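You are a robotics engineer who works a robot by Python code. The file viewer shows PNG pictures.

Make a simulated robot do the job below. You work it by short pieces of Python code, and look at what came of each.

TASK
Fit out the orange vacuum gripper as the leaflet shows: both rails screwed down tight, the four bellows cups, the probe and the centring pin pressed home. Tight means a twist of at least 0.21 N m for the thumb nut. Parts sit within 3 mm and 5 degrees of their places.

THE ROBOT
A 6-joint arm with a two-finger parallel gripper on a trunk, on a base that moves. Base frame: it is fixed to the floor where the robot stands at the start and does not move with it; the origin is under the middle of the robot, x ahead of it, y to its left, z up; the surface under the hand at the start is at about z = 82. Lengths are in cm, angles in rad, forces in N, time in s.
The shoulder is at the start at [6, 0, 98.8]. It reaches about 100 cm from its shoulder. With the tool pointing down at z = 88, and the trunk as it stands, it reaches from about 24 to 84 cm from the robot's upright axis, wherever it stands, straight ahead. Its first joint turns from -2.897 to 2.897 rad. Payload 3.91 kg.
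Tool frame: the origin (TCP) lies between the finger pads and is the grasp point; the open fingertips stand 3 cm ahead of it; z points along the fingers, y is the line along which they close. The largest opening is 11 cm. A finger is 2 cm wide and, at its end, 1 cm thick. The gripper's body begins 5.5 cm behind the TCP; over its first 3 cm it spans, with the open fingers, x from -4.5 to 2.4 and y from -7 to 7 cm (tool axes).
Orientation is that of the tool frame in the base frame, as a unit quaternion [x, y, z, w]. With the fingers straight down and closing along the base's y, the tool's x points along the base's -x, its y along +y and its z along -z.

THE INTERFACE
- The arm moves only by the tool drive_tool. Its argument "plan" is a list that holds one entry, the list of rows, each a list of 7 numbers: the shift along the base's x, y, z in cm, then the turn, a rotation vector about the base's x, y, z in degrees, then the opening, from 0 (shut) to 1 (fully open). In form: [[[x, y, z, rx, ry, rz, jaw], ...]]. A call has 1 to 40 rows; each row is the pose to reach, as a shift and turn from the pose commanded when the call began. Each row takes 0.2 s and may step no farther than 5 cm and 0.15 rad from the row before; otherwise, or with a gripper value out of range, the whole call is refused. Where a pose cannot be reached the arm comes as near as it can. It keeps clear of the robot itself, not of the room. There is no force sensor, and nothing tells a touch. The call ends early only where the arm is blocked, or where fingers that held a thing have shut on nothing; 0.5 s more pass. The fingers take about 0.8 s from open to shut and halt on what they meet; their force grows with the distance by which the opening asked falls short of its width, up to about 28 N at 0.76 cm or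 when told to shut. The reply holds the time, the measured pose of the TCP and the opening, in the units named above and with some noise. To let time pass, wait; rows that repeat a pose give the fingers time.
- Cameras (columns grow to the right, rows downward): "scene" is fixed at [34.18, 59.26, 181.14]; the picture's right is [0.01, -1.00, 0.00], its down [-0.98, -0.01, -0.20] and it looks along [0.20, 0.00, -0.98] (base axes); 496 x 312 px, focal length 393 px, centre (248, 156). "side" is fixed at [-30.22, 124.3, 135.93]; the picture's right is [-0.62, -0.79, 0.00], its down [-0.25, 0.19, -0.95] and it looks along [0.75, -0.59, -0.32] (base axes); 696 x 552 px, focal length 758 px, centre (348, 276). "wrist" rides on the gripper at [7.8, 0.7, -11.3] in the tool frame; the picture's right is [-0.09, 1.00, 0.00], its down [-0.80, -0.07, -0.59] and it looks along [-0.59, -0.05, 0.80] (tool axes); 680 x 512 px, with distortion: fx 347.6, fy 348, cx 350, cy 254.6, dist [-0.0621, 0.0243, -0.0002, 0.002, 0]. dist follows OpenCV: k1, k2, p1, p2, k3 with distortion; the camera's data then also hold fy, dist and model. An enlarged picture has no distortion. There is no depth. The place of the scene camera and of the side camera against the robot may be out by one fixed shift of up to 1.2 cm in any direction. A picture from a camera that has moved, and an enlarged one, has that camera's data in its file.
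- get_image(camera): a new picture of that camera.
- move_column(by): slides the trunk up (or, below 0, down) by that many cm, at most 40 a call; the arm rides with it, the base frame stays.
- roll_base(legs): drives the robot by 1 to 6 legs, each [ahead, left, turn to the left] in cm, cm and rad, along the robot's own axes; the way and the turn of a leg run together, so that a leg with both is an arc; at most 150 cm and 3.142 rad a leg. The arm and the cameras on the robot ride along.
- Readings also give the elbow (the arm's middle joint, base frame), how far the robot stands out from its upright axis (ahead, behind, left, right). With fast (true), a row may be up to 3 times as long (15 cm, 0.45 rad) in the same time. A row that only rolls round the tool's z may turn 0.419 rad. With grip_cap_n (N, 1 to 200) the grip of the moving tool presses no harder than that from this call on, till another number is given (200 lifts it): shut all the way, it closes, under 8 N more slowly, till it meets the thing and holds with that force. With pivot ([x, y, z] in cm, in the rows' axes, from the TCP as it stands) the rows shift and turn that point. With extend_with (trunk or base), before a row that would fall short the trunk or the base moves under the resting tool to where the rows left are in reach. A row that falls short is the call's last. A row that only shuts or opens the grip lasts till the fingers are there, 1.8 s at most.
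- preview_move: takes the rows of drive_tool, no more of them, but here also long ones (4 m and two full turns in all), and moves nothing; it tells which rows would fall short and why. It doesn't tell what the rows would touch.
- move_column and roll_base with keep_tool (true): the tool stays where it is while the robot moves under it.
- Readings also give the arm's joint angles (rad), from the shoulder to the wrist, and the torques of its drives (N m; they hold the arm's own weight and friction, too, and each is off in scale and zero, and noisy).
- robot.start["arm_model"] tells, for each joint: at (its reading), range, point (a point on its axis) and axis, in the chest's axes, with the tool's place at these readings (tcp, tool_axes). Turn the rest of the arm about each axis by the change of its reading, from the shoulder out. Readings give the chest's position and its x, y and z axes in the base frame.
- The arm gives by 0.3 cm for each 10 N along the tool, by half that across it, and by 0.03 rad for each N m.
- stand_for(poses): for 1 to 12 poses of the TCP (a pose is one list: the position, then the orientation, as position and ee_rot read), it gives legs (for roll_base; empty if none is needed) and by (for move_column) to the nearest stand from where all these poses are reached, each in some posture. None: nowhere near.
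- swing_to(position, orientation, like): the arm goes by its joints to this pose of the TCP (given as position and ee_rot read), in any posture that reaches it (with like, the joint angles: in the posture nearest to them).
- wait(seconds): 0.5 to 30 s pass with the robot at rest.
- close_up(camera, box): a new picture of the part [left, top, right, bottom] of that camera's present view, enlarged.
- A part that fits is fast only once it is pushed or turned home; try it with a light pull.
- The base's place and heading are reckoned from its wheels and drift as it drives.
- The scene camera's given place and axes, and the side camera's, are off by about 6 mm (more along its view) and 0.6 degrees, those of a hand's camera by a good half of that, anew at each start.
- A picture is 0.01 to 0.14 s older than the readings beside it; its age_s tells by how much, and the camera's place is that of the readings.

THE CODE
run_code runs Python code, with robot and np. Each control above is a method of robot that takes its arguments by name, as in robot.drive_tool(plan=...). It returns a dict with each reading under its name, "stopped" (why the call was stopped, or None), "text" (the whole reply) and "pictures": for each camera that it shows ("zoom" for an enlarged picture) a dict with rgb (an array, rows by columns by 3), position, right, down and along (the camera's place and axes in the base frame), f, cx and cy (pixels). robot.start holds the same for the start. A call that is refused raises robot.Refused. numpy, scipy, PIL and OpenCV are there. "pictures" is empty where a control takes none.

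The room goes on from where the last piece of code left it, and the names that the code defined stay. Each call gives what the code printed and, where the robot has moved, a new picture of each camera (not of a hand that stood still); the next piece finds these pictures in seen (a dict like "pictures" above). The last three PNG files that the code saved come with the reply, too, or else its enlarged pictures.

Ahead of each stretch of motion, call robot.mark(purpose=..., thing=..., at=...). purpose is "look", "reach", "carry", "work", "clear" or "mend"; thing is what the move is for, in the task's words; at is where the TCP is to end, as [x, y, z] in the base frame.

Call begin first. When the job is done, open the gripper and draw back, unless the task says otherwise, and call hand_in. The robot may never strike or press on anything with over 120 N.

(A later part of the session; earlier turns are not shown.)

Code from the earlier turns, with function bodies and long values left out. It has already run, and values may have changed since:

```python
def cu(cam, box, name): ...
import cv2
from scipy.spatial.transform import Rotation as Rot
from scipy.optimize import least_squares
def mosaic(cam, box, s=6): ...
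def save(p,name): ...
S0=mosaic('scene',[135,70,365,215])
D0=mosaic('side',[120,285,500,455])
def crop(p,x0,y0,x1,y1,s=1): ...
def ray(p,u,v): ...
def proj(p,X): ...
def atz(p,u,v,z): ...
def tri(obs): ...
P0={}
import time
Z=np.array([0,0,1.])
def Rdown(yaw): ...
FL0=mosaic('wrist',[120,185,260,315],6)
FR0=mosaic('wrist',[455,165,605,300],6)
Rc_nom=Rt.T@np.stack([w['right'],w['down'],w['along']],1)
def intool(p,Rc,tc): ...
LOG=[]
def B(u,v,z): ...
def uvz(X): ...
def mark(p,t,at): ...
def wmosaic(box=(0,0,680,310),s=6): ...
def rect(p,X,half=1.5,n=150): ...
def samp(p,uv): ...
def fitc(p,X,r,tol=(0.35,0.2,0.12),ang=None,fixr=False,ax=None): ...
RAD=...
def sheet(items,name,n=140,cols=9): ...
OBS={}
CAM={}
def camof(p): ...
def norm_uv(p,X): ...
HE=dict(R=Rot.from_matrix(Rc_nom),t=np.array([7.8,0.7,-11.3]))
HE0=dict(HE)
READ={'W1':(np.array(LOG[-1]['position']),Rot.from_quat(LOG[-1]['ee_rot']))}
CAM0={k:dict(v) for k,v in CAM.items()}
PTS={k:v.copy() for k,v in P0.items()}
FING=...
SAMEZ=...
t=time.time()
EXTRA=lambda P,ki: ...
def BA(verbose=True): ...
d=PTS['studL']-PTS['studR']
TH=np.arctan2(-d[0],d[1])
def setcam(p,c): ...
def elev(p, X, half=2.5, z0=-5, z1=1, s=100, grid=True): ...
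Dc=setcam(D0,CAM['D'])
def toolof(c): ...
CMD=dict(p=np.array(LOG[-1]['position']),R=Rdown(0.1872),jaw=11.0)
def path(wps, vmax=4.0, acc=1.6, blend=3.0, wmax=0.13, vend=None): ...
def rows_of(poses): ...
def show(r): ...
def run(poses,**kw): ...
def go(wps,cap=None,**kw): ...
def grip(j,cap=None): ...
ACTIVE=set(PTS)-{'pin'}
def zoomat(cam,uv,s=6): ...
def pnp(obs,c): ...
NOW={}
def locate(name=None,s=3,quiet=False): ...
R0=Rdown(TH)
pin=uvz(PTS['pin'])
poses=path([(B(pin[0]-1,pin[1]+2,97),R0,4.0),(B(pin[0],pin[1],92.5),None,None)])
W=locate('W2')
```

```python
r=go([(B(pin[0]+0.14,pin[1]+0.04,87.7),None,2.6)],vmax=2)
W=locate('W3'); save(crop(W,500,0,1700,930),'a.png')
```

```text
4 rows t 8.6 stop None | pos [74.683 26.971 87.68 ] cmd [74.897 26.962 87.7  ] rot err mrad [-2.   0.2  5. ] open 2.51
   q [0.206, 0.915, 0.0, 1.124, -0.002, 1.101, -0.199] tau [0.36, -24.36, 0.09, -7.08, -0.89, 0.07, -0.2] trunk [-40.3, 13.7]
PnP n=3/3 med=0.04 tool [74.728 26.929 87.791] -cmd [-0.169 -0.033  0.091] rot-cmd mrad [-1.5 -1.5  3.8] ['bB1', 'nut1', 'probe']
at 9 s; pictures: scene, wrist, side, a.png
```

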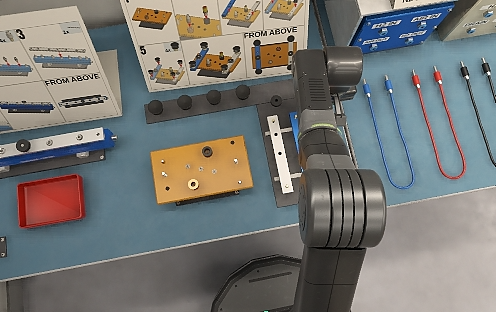

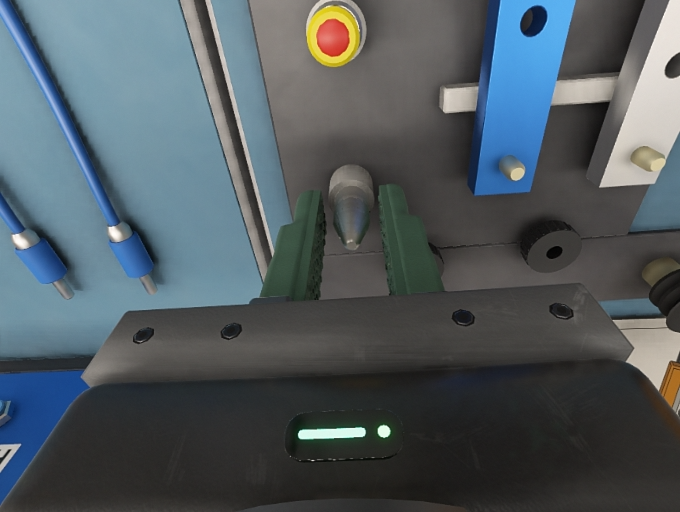

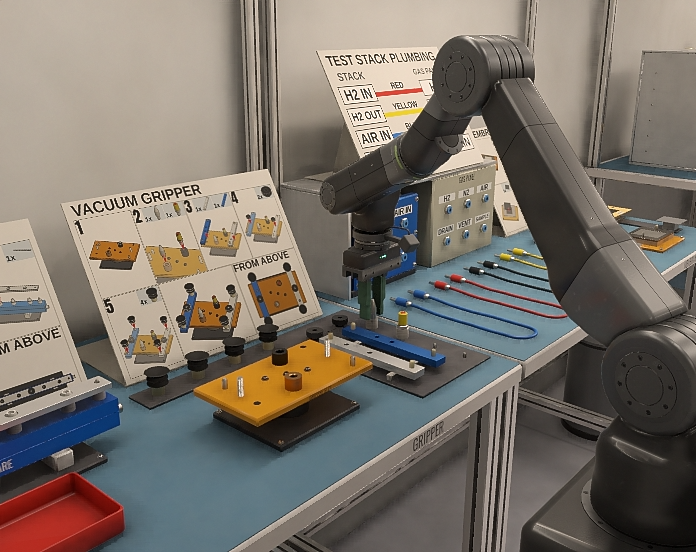

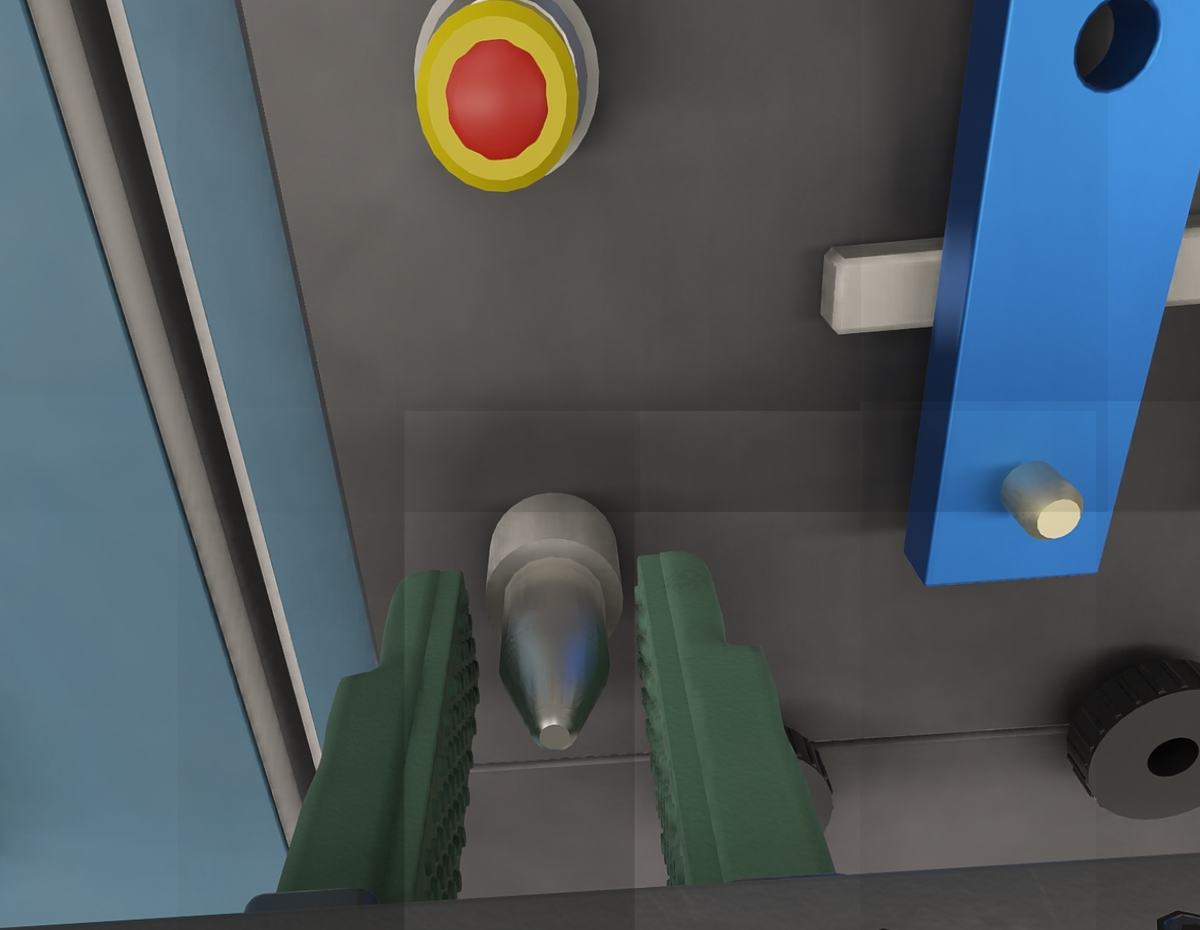

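```python
r=grip(0)
W=locate()
def hand(): return setcam(zoomat('wrist',(351,205),5),NOW['cam'])
def side(X,s=6):
    p=setcam(robot.start['pictures']['side'],CAM['D']); return setcam(zoomat('side',proj(p,X),s),CAM['D'])
def scene(X,s=6):
    p=setcam(robot.start['pictures']['scene'],CAM['S']); return setcam(zoomat('scene',proj(p,X),s),CAM['S'])
def totool(X): return NOW['R'].inv().apply(np.asarray(X)-NOW['p'])
def fromtool(x): return NOW['p']+NOW['R'].apply(x)
h=hand(); d=side(PTS['pin']-2*Z); save(h,'a.png'); save(d,'b.png')
X,rr,q=fitc(h,PTS['pin'],0.2,tol=(0.6,0.3,0.15)); print(uvz(X),rr,q,totool(X)); hpin0=h
```

```text
1 rows t 9.2 stop None | pos [74.75 27.06 87.63] cmd [74.897 26.962 87.7  ] rot err mrad [-1.8  2.2  5. ] open 1.44
   q [0.204, 0.916, 0.0, 1.124, -0.002, 1.101, -0.199] tau [1.07, -25.04, 0.5, -6.47, -0.9, -0.09, -0.22] trunk [-40.3, 13.7]
PnP n=3/3 med=0.07 tool [74.735 26.996 87.782] -cmd [-0.162  0.033  0.082] rot-cmd mrad [-0.7  0.   3.8] ['bB1', 'nut1', 'probe']
[74.772 26.993 87.911] 0.20127980463714173 0.8 [-0.037 -0.003 -0.128]
at 9 s; pictures: scene, wrist, side, a.png, b.png
```

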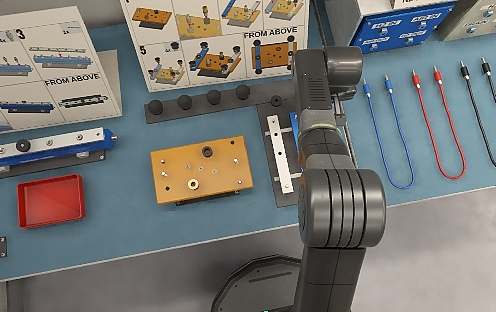

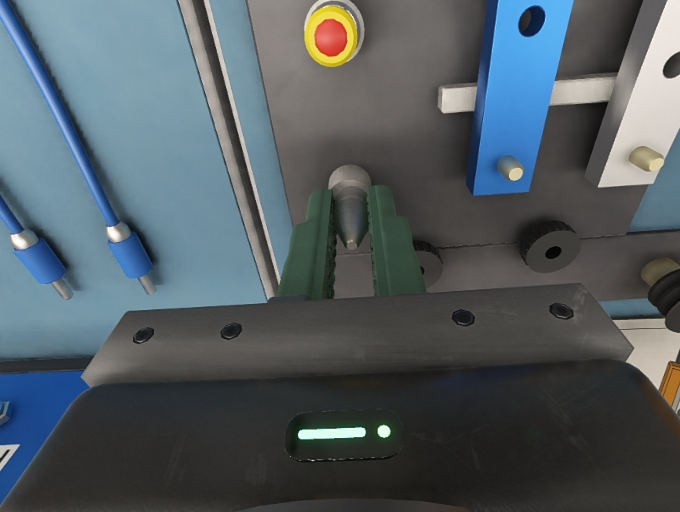

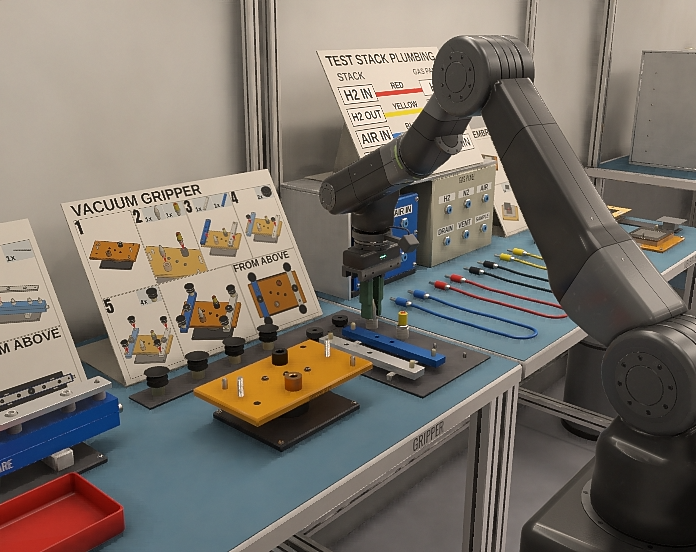

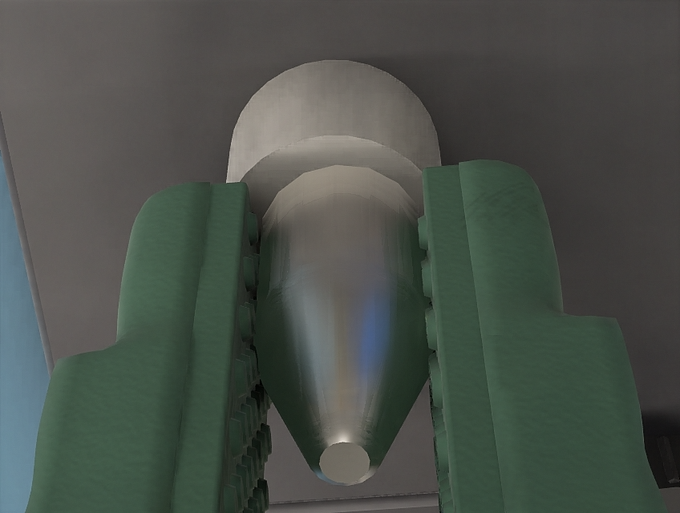

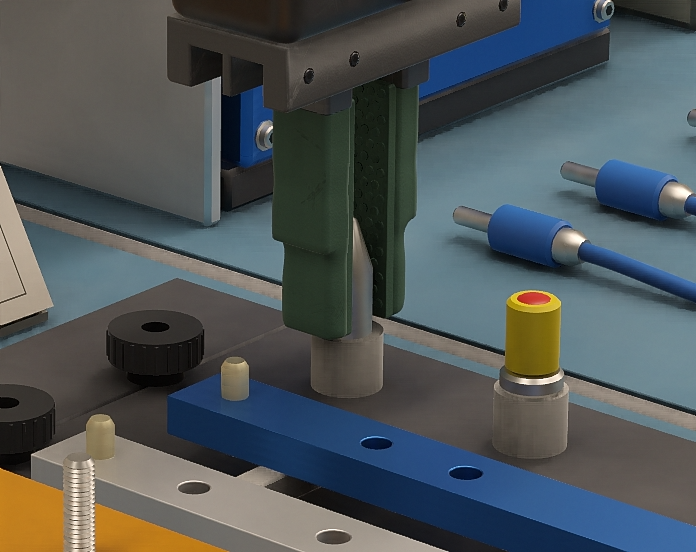

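```python
bb=uvz(PTS['bushB']); c=uvz(CMD['p'])
mark('carry','centring pin',B(bb[0],bb[1],93.5))
r=go([(B(c[0],c[1],90.5),None,None),(B(c[0],c[1],98.5),None,None),(B(bb[0]+0.10,bb[1],99.0),None,None),(B(bb[0]+0.10,bb[1],95.6),None,None)],vmax=[1.2,3,4,1.5],blend=[0.1,6,3])
W=locate('W4')
h=hand(); d=side(PTS['bushB']+2*Z); save(h,'a.png'); save(d,'b.png')
X,rr,q=fitc(h,fromtool([-0.037,0,-0.128]),0.2,tol=(0.6,0.3,0.15)); print(uvz(X),rr,q,totool(X))
```

```text
18 rows t 13.9 stop None | pos [60.224 61.491 95.5  ] cmd [60.259 61.618 95.6  ] rot err mrad [-1.8  2.2  5. ] open 1.44
   q [-0.483, 0.534, 0.0, 1.559, -0.002, 1.051, 0.489] tau [0.46, -17.53, 0.68, -6.62, -0.83, 0.0, -0.19] trunk [-40.3, 13.7]
PnP n=13/13 med=0.24 tool [60.119 61.555 95.692] -cmd [-0.141 -0.063  0.092] rot-cmd mrad [-2.1 -0.   3.1] 
[60.174 61.549 95.82 ] 0.21199973962952182 0.8222222222222222 [-0.055 -0.006 -0.128]
at 14 s; pictures: scene, wrist, side, a.png, b.png
```

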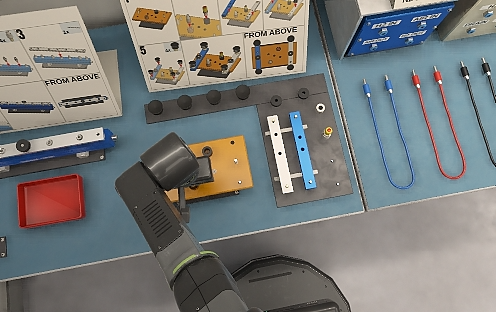

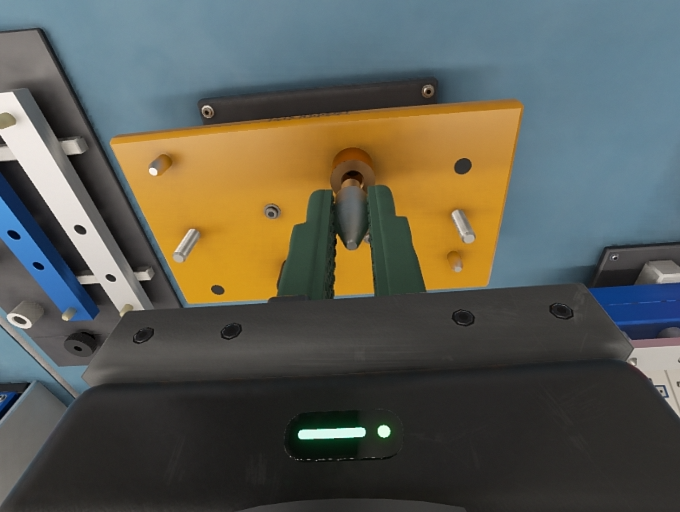

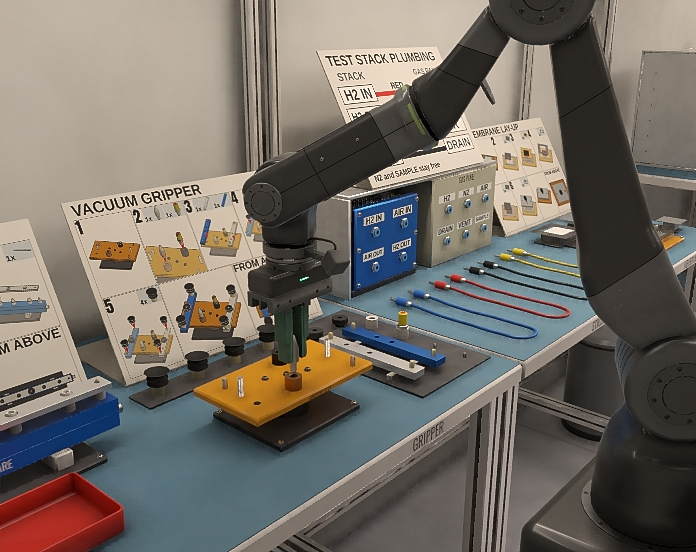

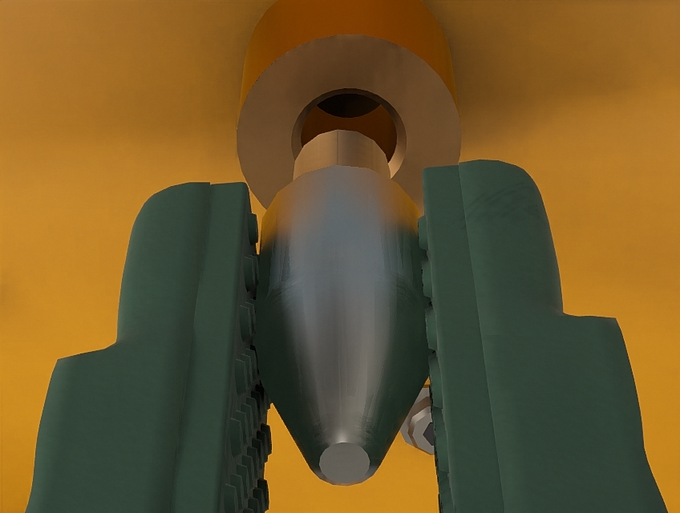

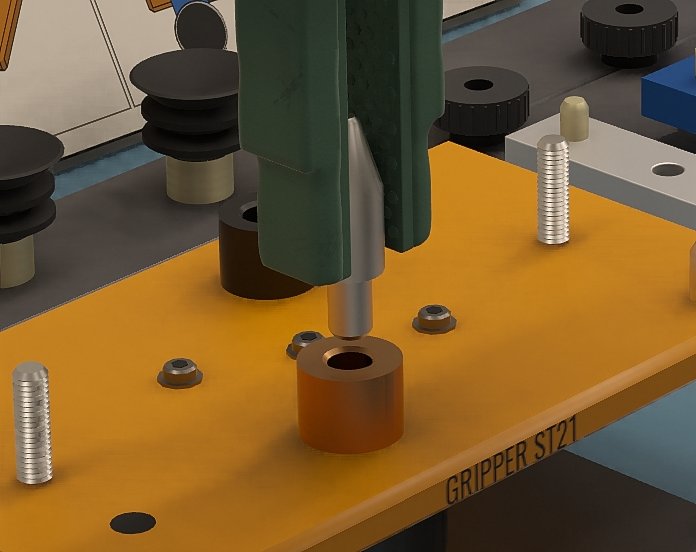

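```python
c=uvz(CMD['p'])
mark('work','centring pin',B(c[0],c[1]+0.07,93.4))
r=go([(B(c[0]-0.01,c[1]+0.075,95.2),None,None),(B(c[0]-0.01,c[1]+0.075,92.8),None,None)],vmax=0.4,blend=0.2)
W=locate()
h=hand(); d=side(PTS['bushB']+2*Z); save(h,'a.png'); save(d,'b.png')
X,rr,q=fitc(h,fromtool([-0.037,0,-0.128]),0.2,tol=(0.6,0.3,0.15)); print(uvz(X),rr,q,totool(X))
```

```text
8 rows t 15.7 stop None | pos [60.073 61.721 93.34 ] cmd [60.249 61.693 92.8  ] rot err mrad [0. 0. 5.] open 1.44
   q [-0.485, 0.571, 0.0, 1.58, 0.0, 0.991, 0.489] tau [-0.32, -10.58, 0.4, -1.93, -0.05, 0.0, -0.17] trunk [-40.3, 13.7]
PnP n=8/9 med=0.28 tool [60.124 61.622 93.46 ] -cmd [-0.126 -0.071  0.66 ] rot-cmd mrad [ 0.2 -1.4  3.2] 
[60.17  61.617 93.588] 0.19964127716356725 0.9555555555555556 [-0.047 -0.005 -0.128]
at 16 s; pictures: scene, wrist, side, a.png, b.png
```

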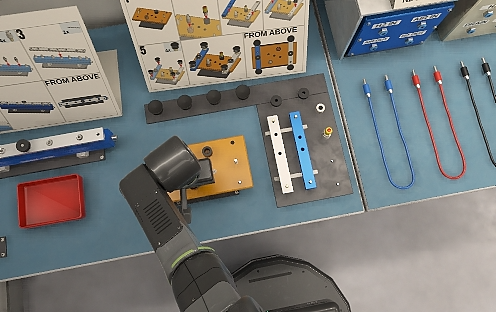

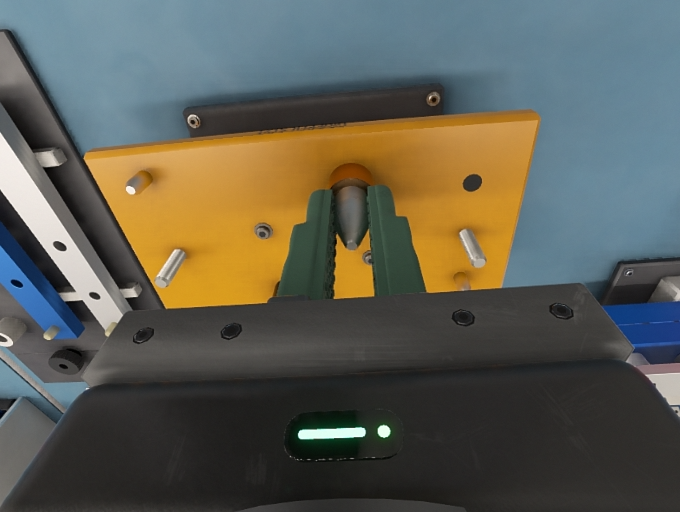

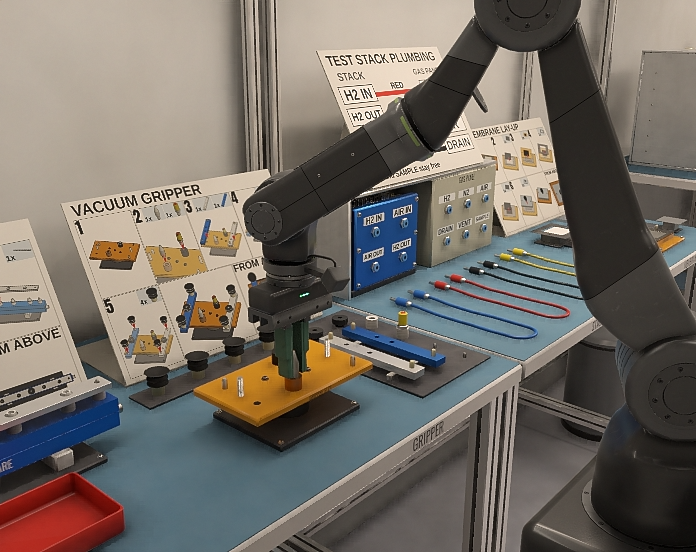

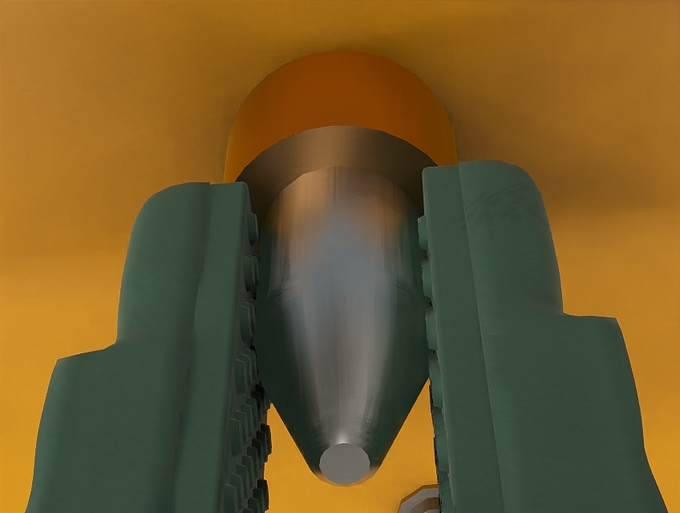

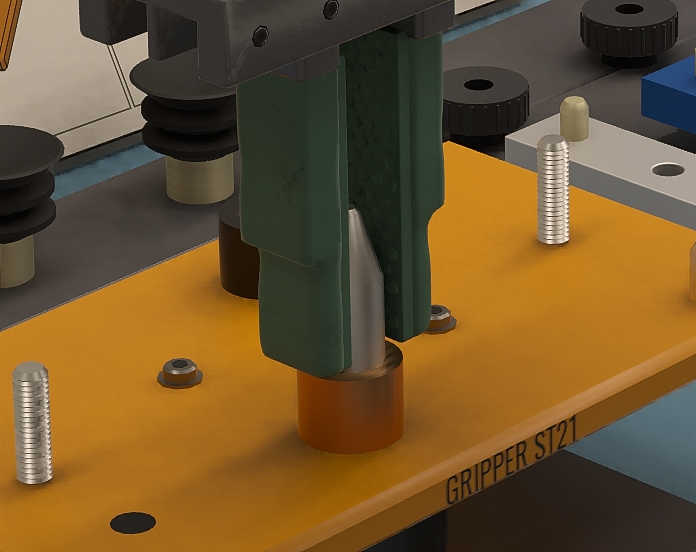

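```python
def dz(z,**kw):
    p=CMD['p'].copy(); p[2]=z; return go([(p,None,None)],**{'vmax':0.4,**kw})
r=dz(93.58)
W=locate()
h=hand(); d=side(PTS['bushB']+2*Z); save(d,'b.png')
X,rr,q=fitc(h,fromtool([-0.037,0,-0.128]),0.2,tol=(0.6,0.3,0.15)); print(uvz(X),rr,q,totool(X))
```

```text
3 rows t 16.6 stop None | pos [60.083 61.719 93.34 ] cmd [60.249 61.693 93.58 ] rot err mrad [-1.6  4.2  3. ] open 1.44
   q [-0.483, 0.569, 0.0, 1.58, 0.002, 0.998, 0.489] tau [1.23, -20.57, 0.61, -8.78, -1.56, -0.12, -0.2] trunk [-40.3, 13.7]
PnP n=8/10 med=0.33 tool [60.139 61.622 93.46 ] -cmd [-0.111 -0.071 -0.12 ] rot-cmd mrad [-0.8  2.2  2.9] 
[60.188 61.621 93.588] 0.19937828464641502 0.9666666666666667 [-0.049 -0.001 -0.128]
at 17 s; pictures: scene, wrist, side, b.png
```

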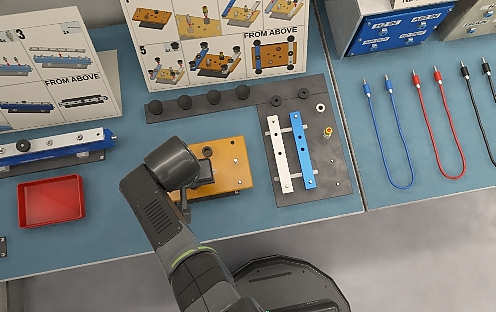

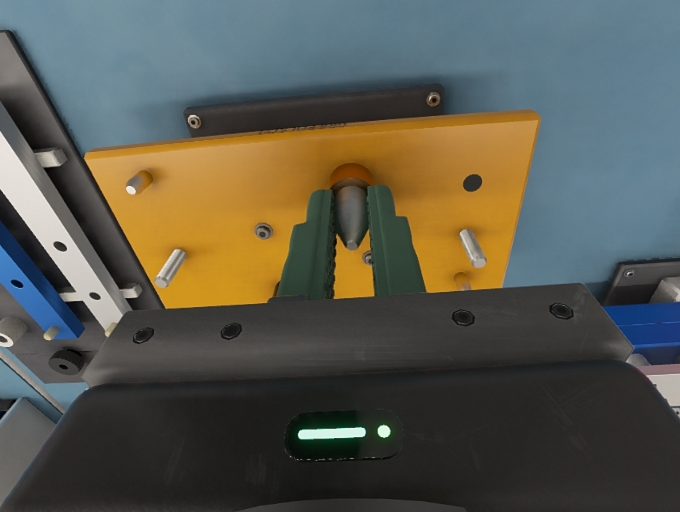

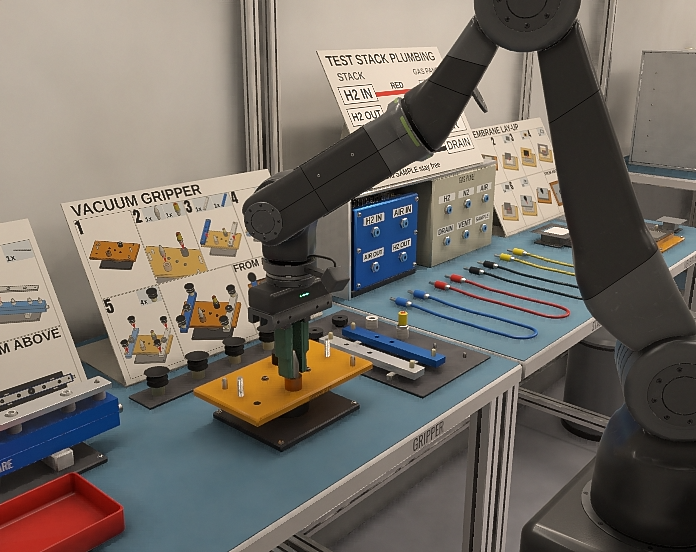

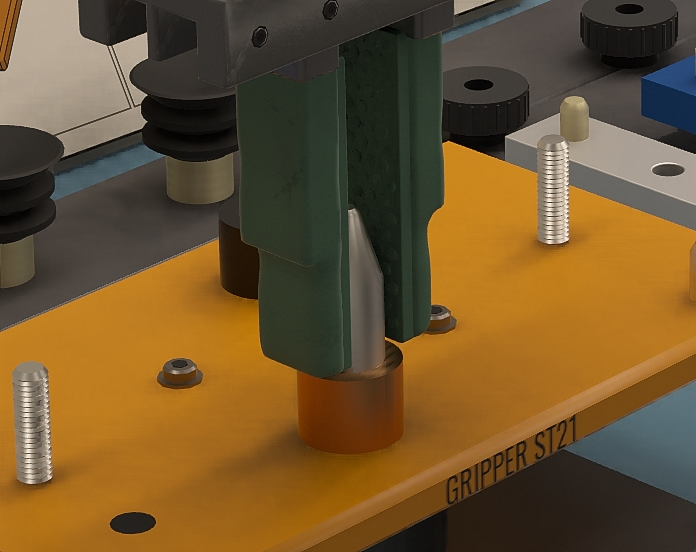

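```python
ACTIVE-={'bushB'}
OFF=np.array([-0.15,-0.04,0.09])
c=uvz(CMD['p']); pr=uvz(PTS['probe']); g=np.array([pr[0],pr[1],87.95])-OFF
mark('clear','centring pin',B(c[0],c[1],98))
r=grip(3.4)
mark('reach','probe',B(*g))
r=go([(B(c[0],c[1],100),None,None),(B(g[0],g[1],97),None,None),(B(*g),None,None)],vmax=[2.5,4,2],blend=[3,4])
W=locate()
h=hand(); save(h,'a.png'); print(totool(PTS['probe']))
```

```text
1 rows t 17.4 stop None | pos [60.342 61.581 93.54 ] cmd [60.249 61.693 93.58 ] rot err mrad [-1.5  6.2  3. ] open 3.39
   q [-0.483, 0.567, 0.0, 1.573, 0.002, 1.005, 0.487] tau [-0.17, -16.92, 0.37, -6.09, -0.87, -0.06, -0.12] trunk [-40.3, 13.7]
18 rows t 21.9 stop None | pos [67.858 26.937 87.72 ] cmd [67.912 26.949 87.86 ] rot err mrad [-1.5  6.2  3. ] open 3.39
   q [0.23, 0.796, 0.0, 1.363, -0.003, 0.988, -0.223] tau [-0.01, -22.18, 0.49, -5.85, -0.9, 0.01, -0.14] trunk [-40.3, 13.7]
PnP n=6/6 med=0.32 tool [67.793 26.916 87.903] -cmd [-0.119 -0.033  0.043] rot-cmd mrad [1.1 5.5 3.8] 
[ 0.026 -0.008  0.897]
at 22 s; pictures: scene, wrist, side, a.png
```

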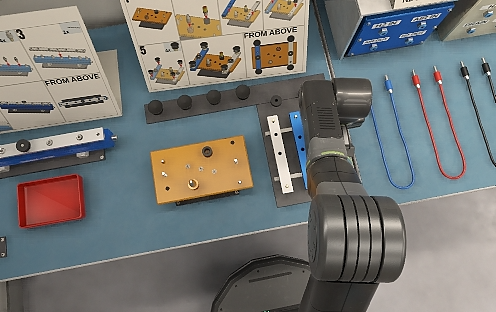

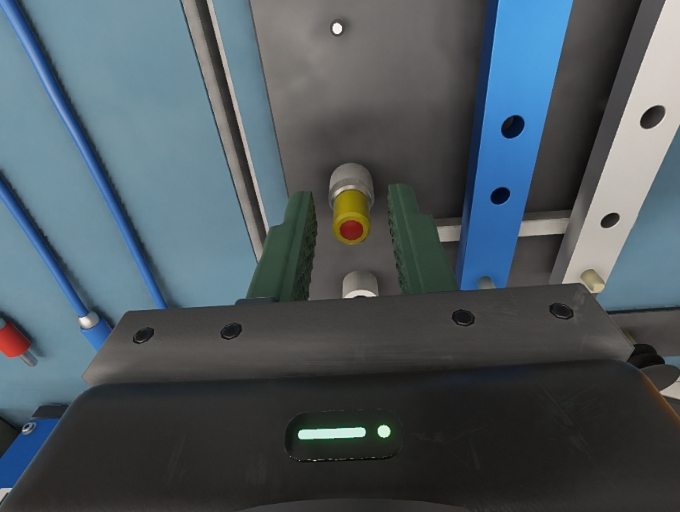

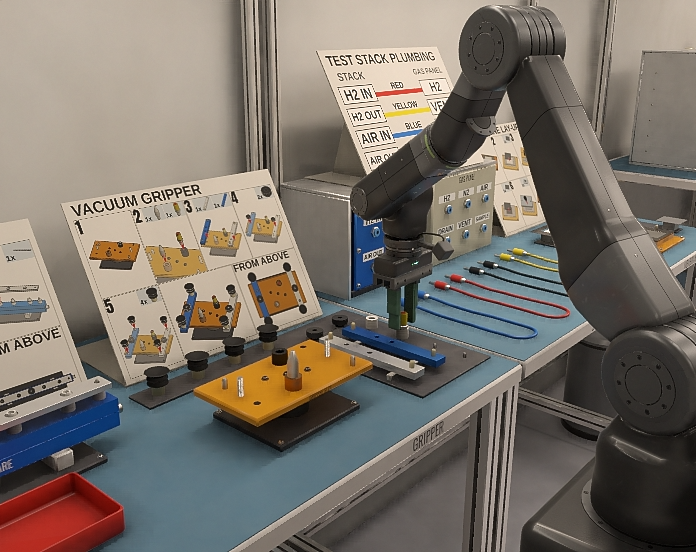

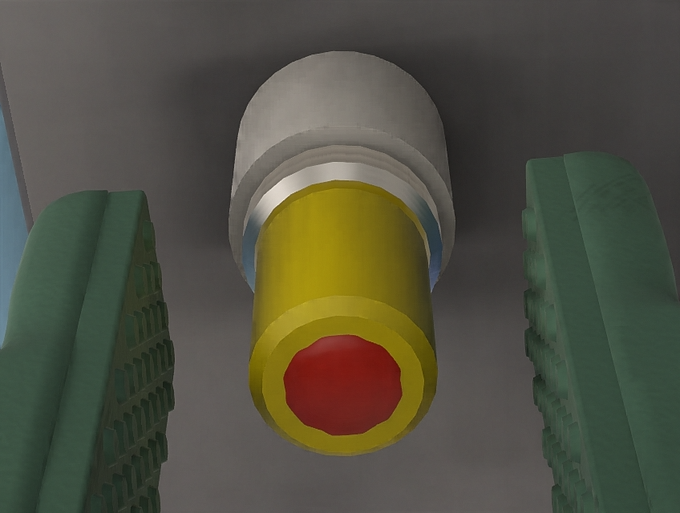

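```python
ACTIVE-={'probe'}
r=grip(0)
assert 1.2<r['opening']<1.7
bk=uvz(PTS['bushK']); c=uvz(CMD['p']); g=np.array([bk[0]+0.03+0.14,bk[1]+0.06,95.7])
mark('carry','probe',B(g[0],g[1],93.6))
r=go([(B(c[0],c[1],90.5),None,None),(B(c[0],c[1],98.5),None,None),(B(g[0],g[1],99.0),None,None),(B(*g),None,None)],vmax=[1.2,3,4,1.5],blend=[0.1,6,3])
W=locate('W5')
h=hand(); d=side(PTS['bushK']+2*Z); save(h,'a.png'); save(d,'b.png')
X,rr,q=fitc(h,fromtool([0.026,0,0.897]),0.487); print(uvz(X),rr,q,totool(X),'target',bk, 'tip',uvz(fromtool([0.026,0,5.4])))
```

```text
1 rows t 22.7 stop None | pos [67.756 26.935 87.81 ] cmd [67.912 26.949 87.86 ] rot err mrad [-0.2 -2.   3. ] open 1.76
   q [0.23, 0.792, 0.0, 1.37, -0.002, 0.976, -0.225] tau [0.26, -22.14, 0.54, -6.34, -0.83, 0.04, -0.18] trunk [-40.3, 13.7]
Traceback (most recent call last):
  File "code23", line 4, in <module>
    assert 1.2<r['opening']<1.7
           ^^^^^^^^^^^^^^^^^^^^
AssertionError
at 23 s; pictures: scene, wrist, side
```

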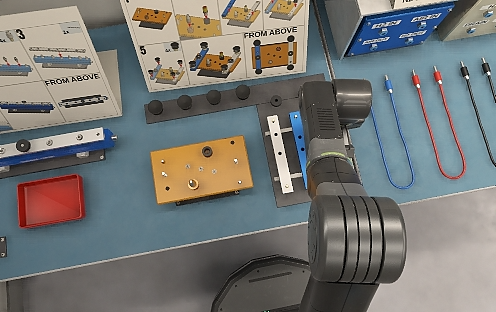

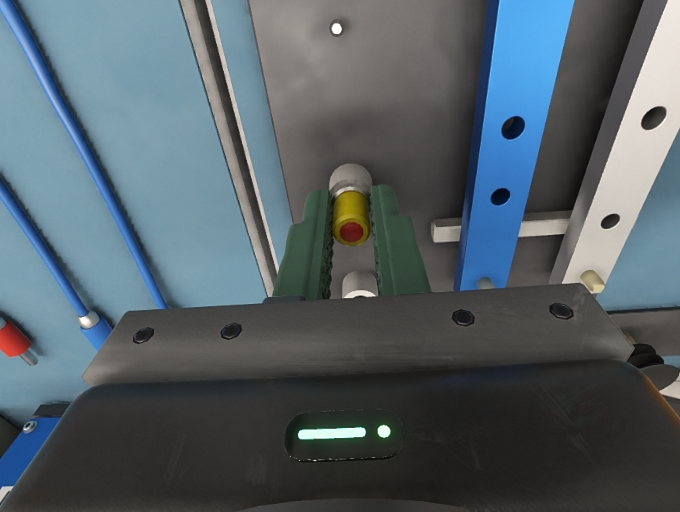

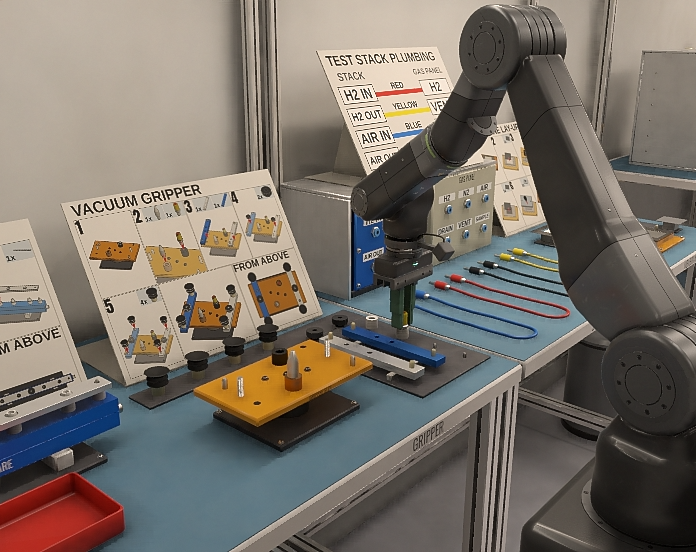

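```python
W=locate()
h=hand(); d=side(PTS['probe']); save(h,'a.png'); save(d,'b.png')
X,rr,q=fitc(h,PTS['probe'],0.487); print(uvz(X),rr,q,totool(X), totool(PTS['probe']-4.5*Z))
```

```text
PnP n=5/5 med=0.57 tool [67.755 26.939 87.84 ] -cmd [-0.157 -0.01  -0.02 ] rot-cmd mrad [ 0.1 -2.3  4. ] ['bC', 'bD', 'peg1', 'wB1', 'wD']
[67.787 26.928 87.006] 0.4995868852487055 1.0 [-0.03  -0.011  0.834] [ 0.006 -0.031  5.334]
at 23 s; pictures: a.png, b.png
```

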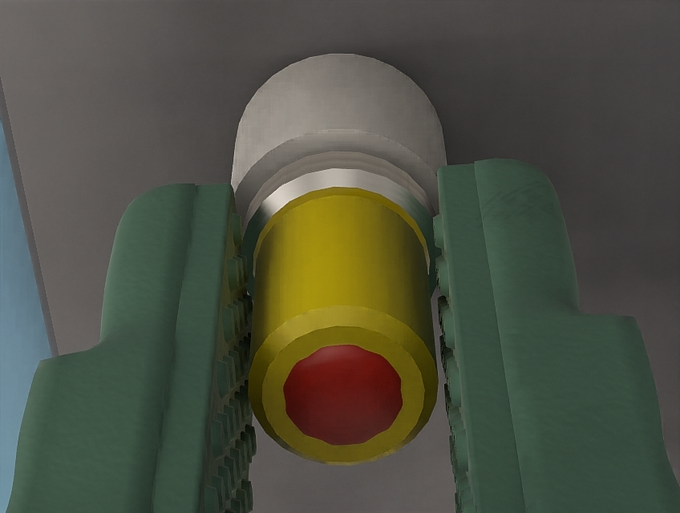

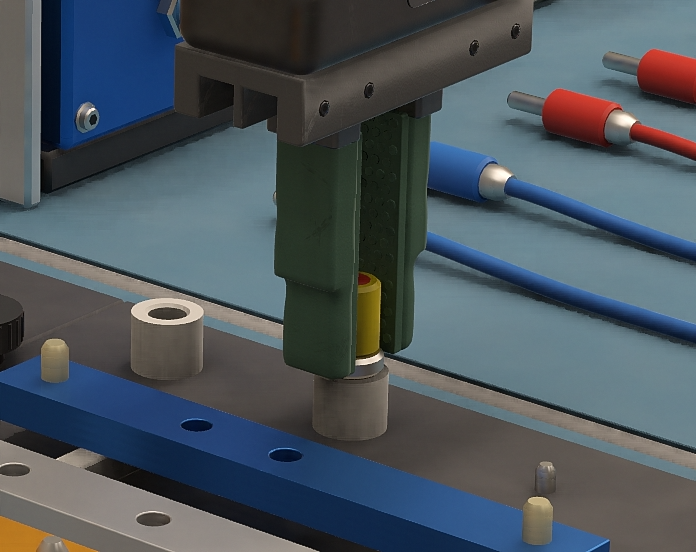

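```python
bk=uvz(PTS['bushK']); c=uvz(CMD['p']); g=np.array([bk[0]+0.14,bk[1]+0.06,95.65])
mark('carry','probe',B(g[0],g[1],93.6))
r=go([(B(c[0],c[1],90.5),None,None),(B(c[0],c[1],98.5),None,None),(B(g[0],g[1],99.0),None,None),(B(*g),None,None)],vmax=[1.2,3,4,1.5],blend=[0.1,6,3])
W=locate('W5')
h=hand(); d=side(PTS['bushK']+2*Z); save(h,'a.png'); save(d,'b.png')
X,rr,q=fitc(h,fromtool([-0.03,0,0.834]),0.487); print(uvz(X),rr,q,totool(X),'target',bk, 'tip',uvz(fromtool([0.0,0,5.33])))
```

```text
16 rows t 26.9 stop None | pos [67.322 57.197 95.54 ] cmd [67.499 57.277 95.65 ] rot err mrad [-2.2 -1.8  3. ] open 1.76
   q [-0.346, 0.641, 0.0, 1.381, -0.003, 1.119, 0.353] tau [0.57, -19.95, 0.52, -6.92, -0.85, -0.03, -0.19] trunk [-40.3, 13.7]
PnP n=14/14 med=0.34 tool [67.294 57.231 95.703] -cmd [-0.205 -0.046  0.053] rot-cmd mrad [-2.3 -3.8  2.5] 
[67.33  57.217 94.869] 0.4999008073984728 1.0 [-0.033 -0.012  0.834] target [67.359 57.217 89.907] tip [67.314 57.219 90.373]
at 27 s; pictures: scene, wrist, side, a.png, b.png
```

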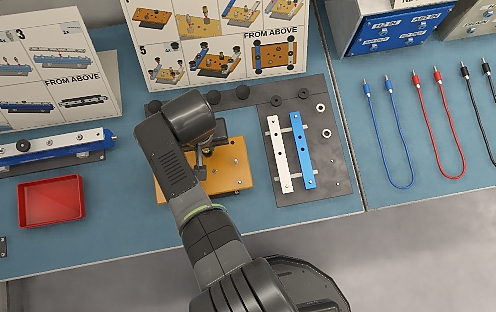

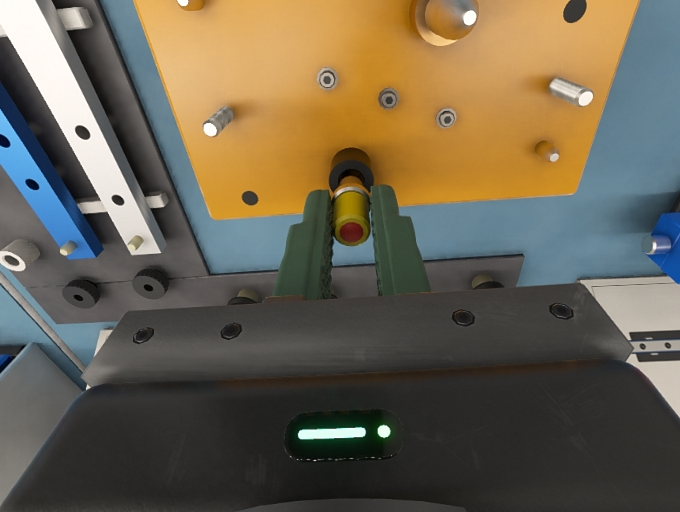

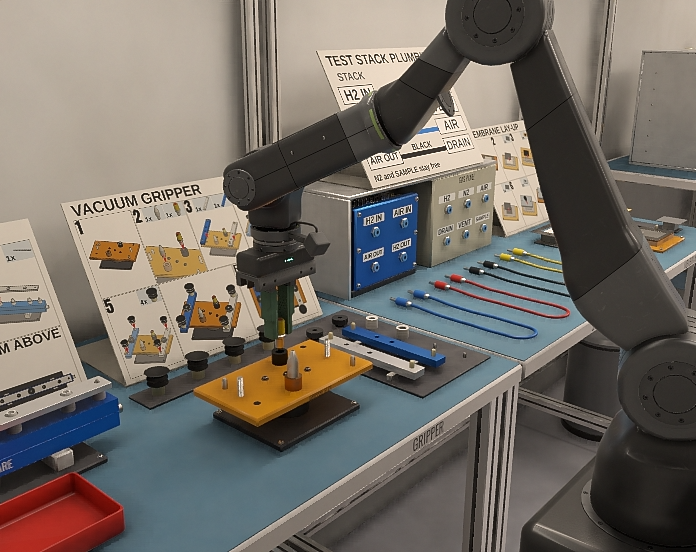

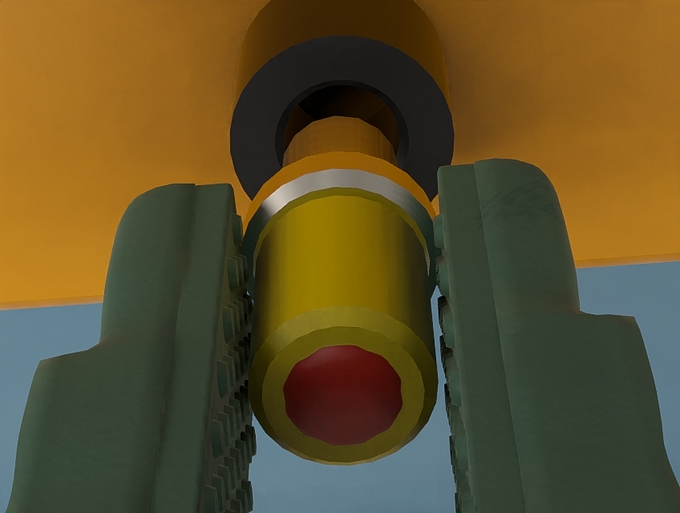

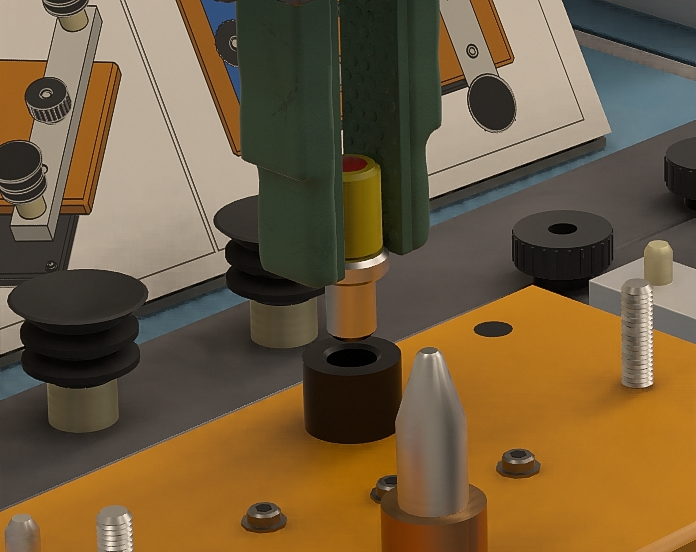

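```python
c=uvz(CMD['p']); ACTIVE-={'bushK'}
mark('work','probe',B(c[0],c[1],93.5))
r=go([(B(c[0]+0.04,c[1],95.25),None,None),(B(c[0]+0.04,c[1],92.85),None,None)],vmax=0.45,blend=0.2)
W=locate()
h=hand(); d=side(PTS['bushK']+2*Z); save(h,'a.png'); save(d,'b.png')
X,rr,q=fitc(h,fromtool([-0.03,0,0.834]),0.487); print(uvz(X),rr,q,totool(X))
```

```text
7 rows t 28.5 stop None | pos [67.32  57.238 93.25 ] cmd [67.539 57.277 92.85 ] rot err mrad [-0.2 -2.   3. ] open 1.76
   q [-0.344, 0.674, 0.0, 1.398, -0.002, 1.068, 0.347] tau [1.27, -11.87, 0.31, -2.98, -0.61, -0.59, -0.15] trunk [-40.3, 13.7]
PnP n=11/11 med=0.23 tool [67.357 57.218 93.497] -cmd [-0.182 -0.059  0.647] rot-cmd mrad [-0.  -3.5  3.2] 
[67.402 57.216 92.663] 0.49962726058031326 1.0 [-0.043 -0.002  0.834]
at 29 s; pictures: scene, wrist, side, a.png, b.png
```

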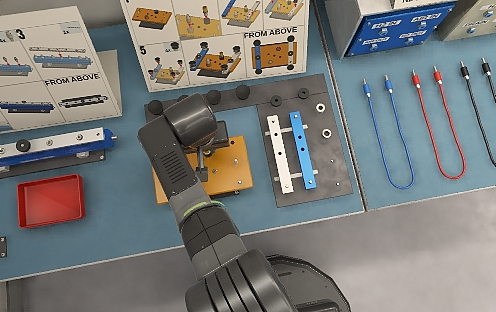

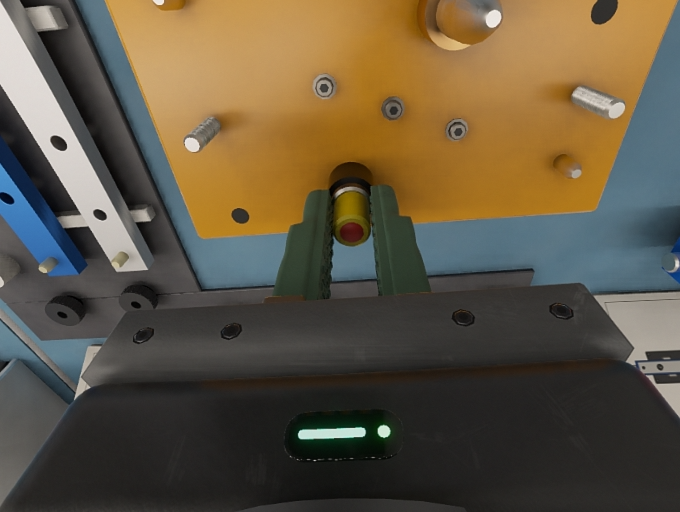

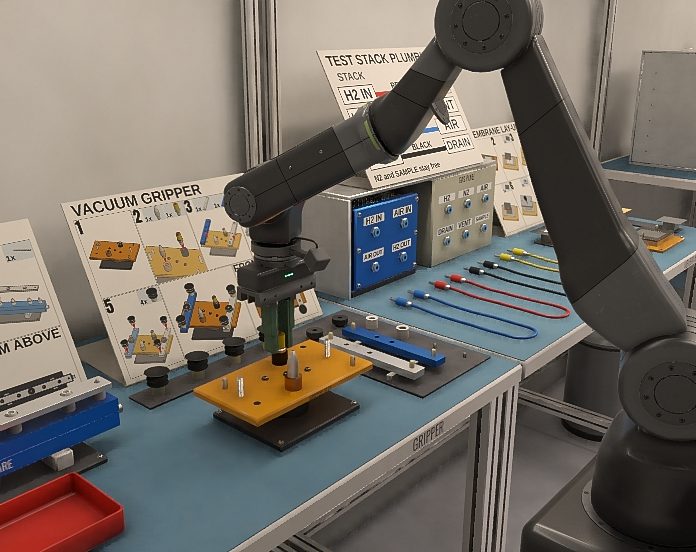

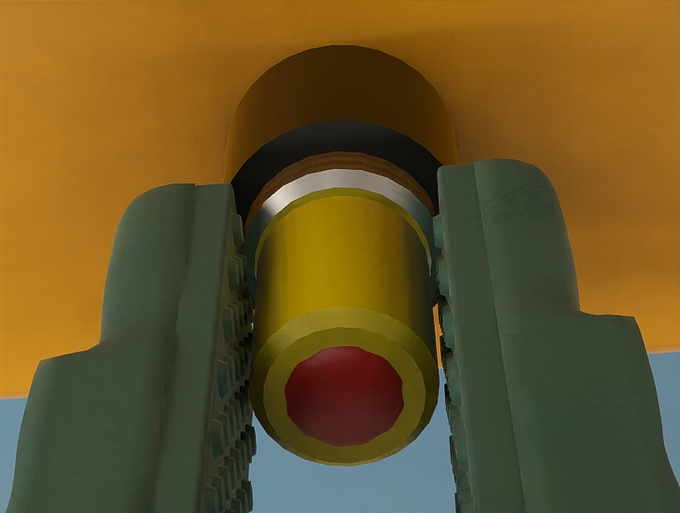

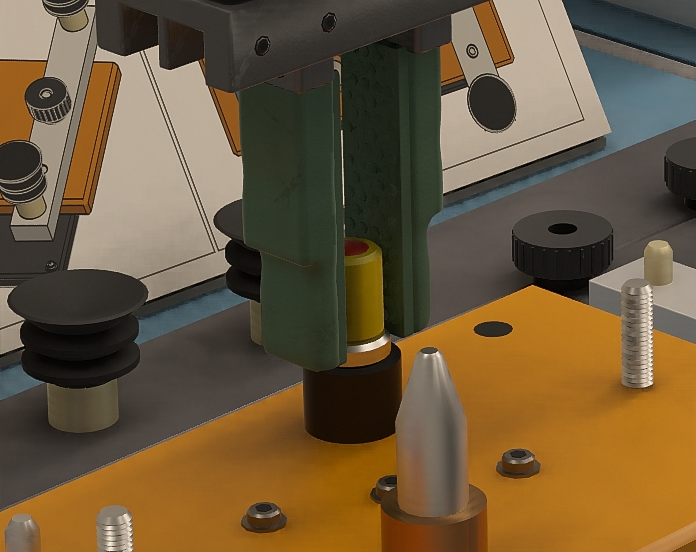

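```python
r=dz(93.63)
W=locate()
h=hand(); d=side(PTS['bushK']+2*Z); save(d,'b.png')
X,rr,q=fitc(h,fromtool([-0.03,0,0.834]),0.487); print(uvz(X),rr,q,totool(X))
```

```text
3 rows t 29.3 stop None | pos [67.349 57.232 93.26 ] cmd [67.539 57.277 93.63 ] rot err mrad [-1.6  4.2  5. ] open 1.76
   q [-0.342, 0.674, 0.0, 1.396, 0.002, 1.075, 0.346] tau [1.84, -21.74, 0.48, -8.9, -1.7, -0.52, -0.17] trunk [-40.3, 13.7]
PnP n=11/11 med=0.29 tool [67.378 57.213 93.5  ] -cmd [-0.16  -0.064 -0.13 ] rot-cmd mrad [-0.1  1.8  3.3] 
[67.418 57.215 92.666] 0.4989180896916076 1.0 [-0.041  0.002  0.834]
at 29 s; pictures: scene, wrist, side, b.png
```

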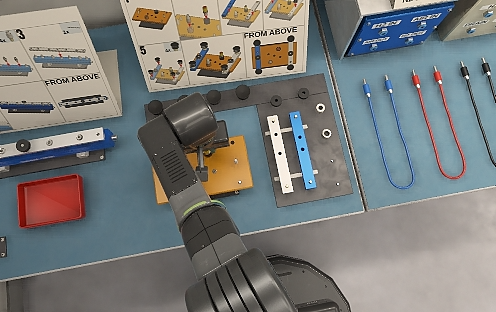

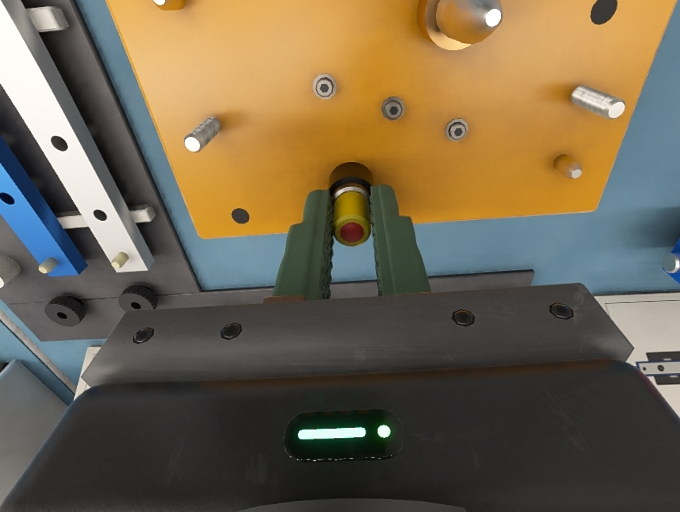

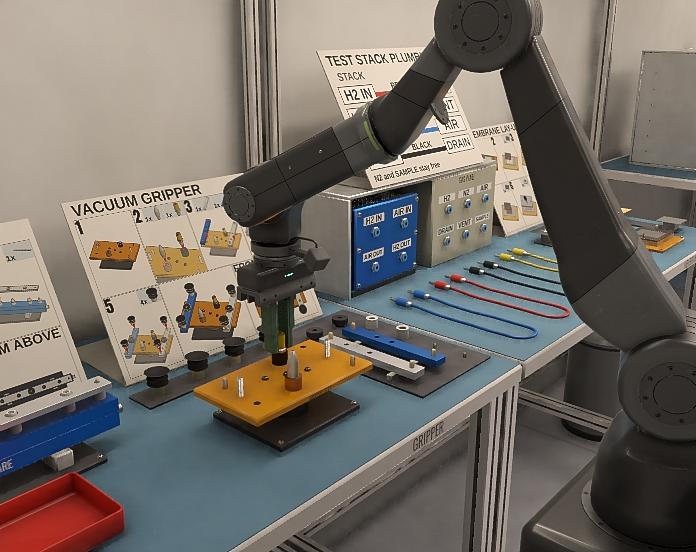

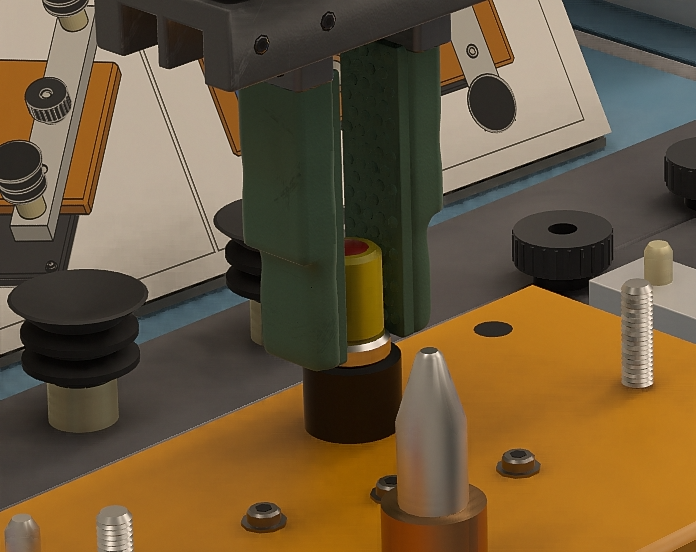

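```python
OFF=np.array([-0.15,-0.035,0.05]); R0=Rdown(TH-0.0035)
c=uvz(CMD['p']); w=uvz(PTS['wC']); g=np.array([w[0],w[1],86.62])-OFF
mark('clear','probe',B(c[0],c[1],97))
r=grip(3.6)
mark('reach','white rail',B(*g))
r=go([(B(c[0],c[1],99),None,None),(B(g[0],g[1],97),R0,4.2),(B(*g),None,None)],vmax=[2.5,4,2],blend=[2.7,4])
W=locate('W6')
h=hand(); save(h,'a.png'); print([totool(PTS[k]) for k in ['wB2','wC','wD','wB1']])
```

```text
1 rows t 30.2 stop None | pos [67.426 57.208 93.57 ] cmd [67.539 57.277 93.63 ] rot err mrad [-1.6  4.2  5. ] open 3.66
   q [-0.342, 0.672, 0.0, 1.391, 0.0, 1.082, 0.347] tau [0.03, -19.79, 0.57, -6.82, -0.95, 0.05, -0.12] trunk [-40.3, 13.7]
13 rows t 33.2 stop None | pos [64.69  39.523 86.48 ] cmd [64.906 39.745 86.57 ] rot err mrad [0.2 2.  2.5] open 4.06
   q [-0.005, 0.717, 0.0, 1.571, -0.002, 0.853, 0.016] tau [0.39, -20.25, 0.49, -4.81, -0.8, -0.02, -0.19] trunk [-40.3, 13.7]
PnP n=3/3 med=0.30 tool [64.701 39.504 86.635] -cmd [-0.204 -0.241  0.065] rot-cmd mrad [-0.4  1.1  2. ] ['bC', 'peg1', 'wC']
[array([8.44 , 0.196, 0.94 ]), array([-0.056,  0.207,  2.051]), array([-5.054,  0.219,  2.046]), array([-8.554,  0.229,  0.922])]
at 33 s; pictures: scene, wrist, side, a.png
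```

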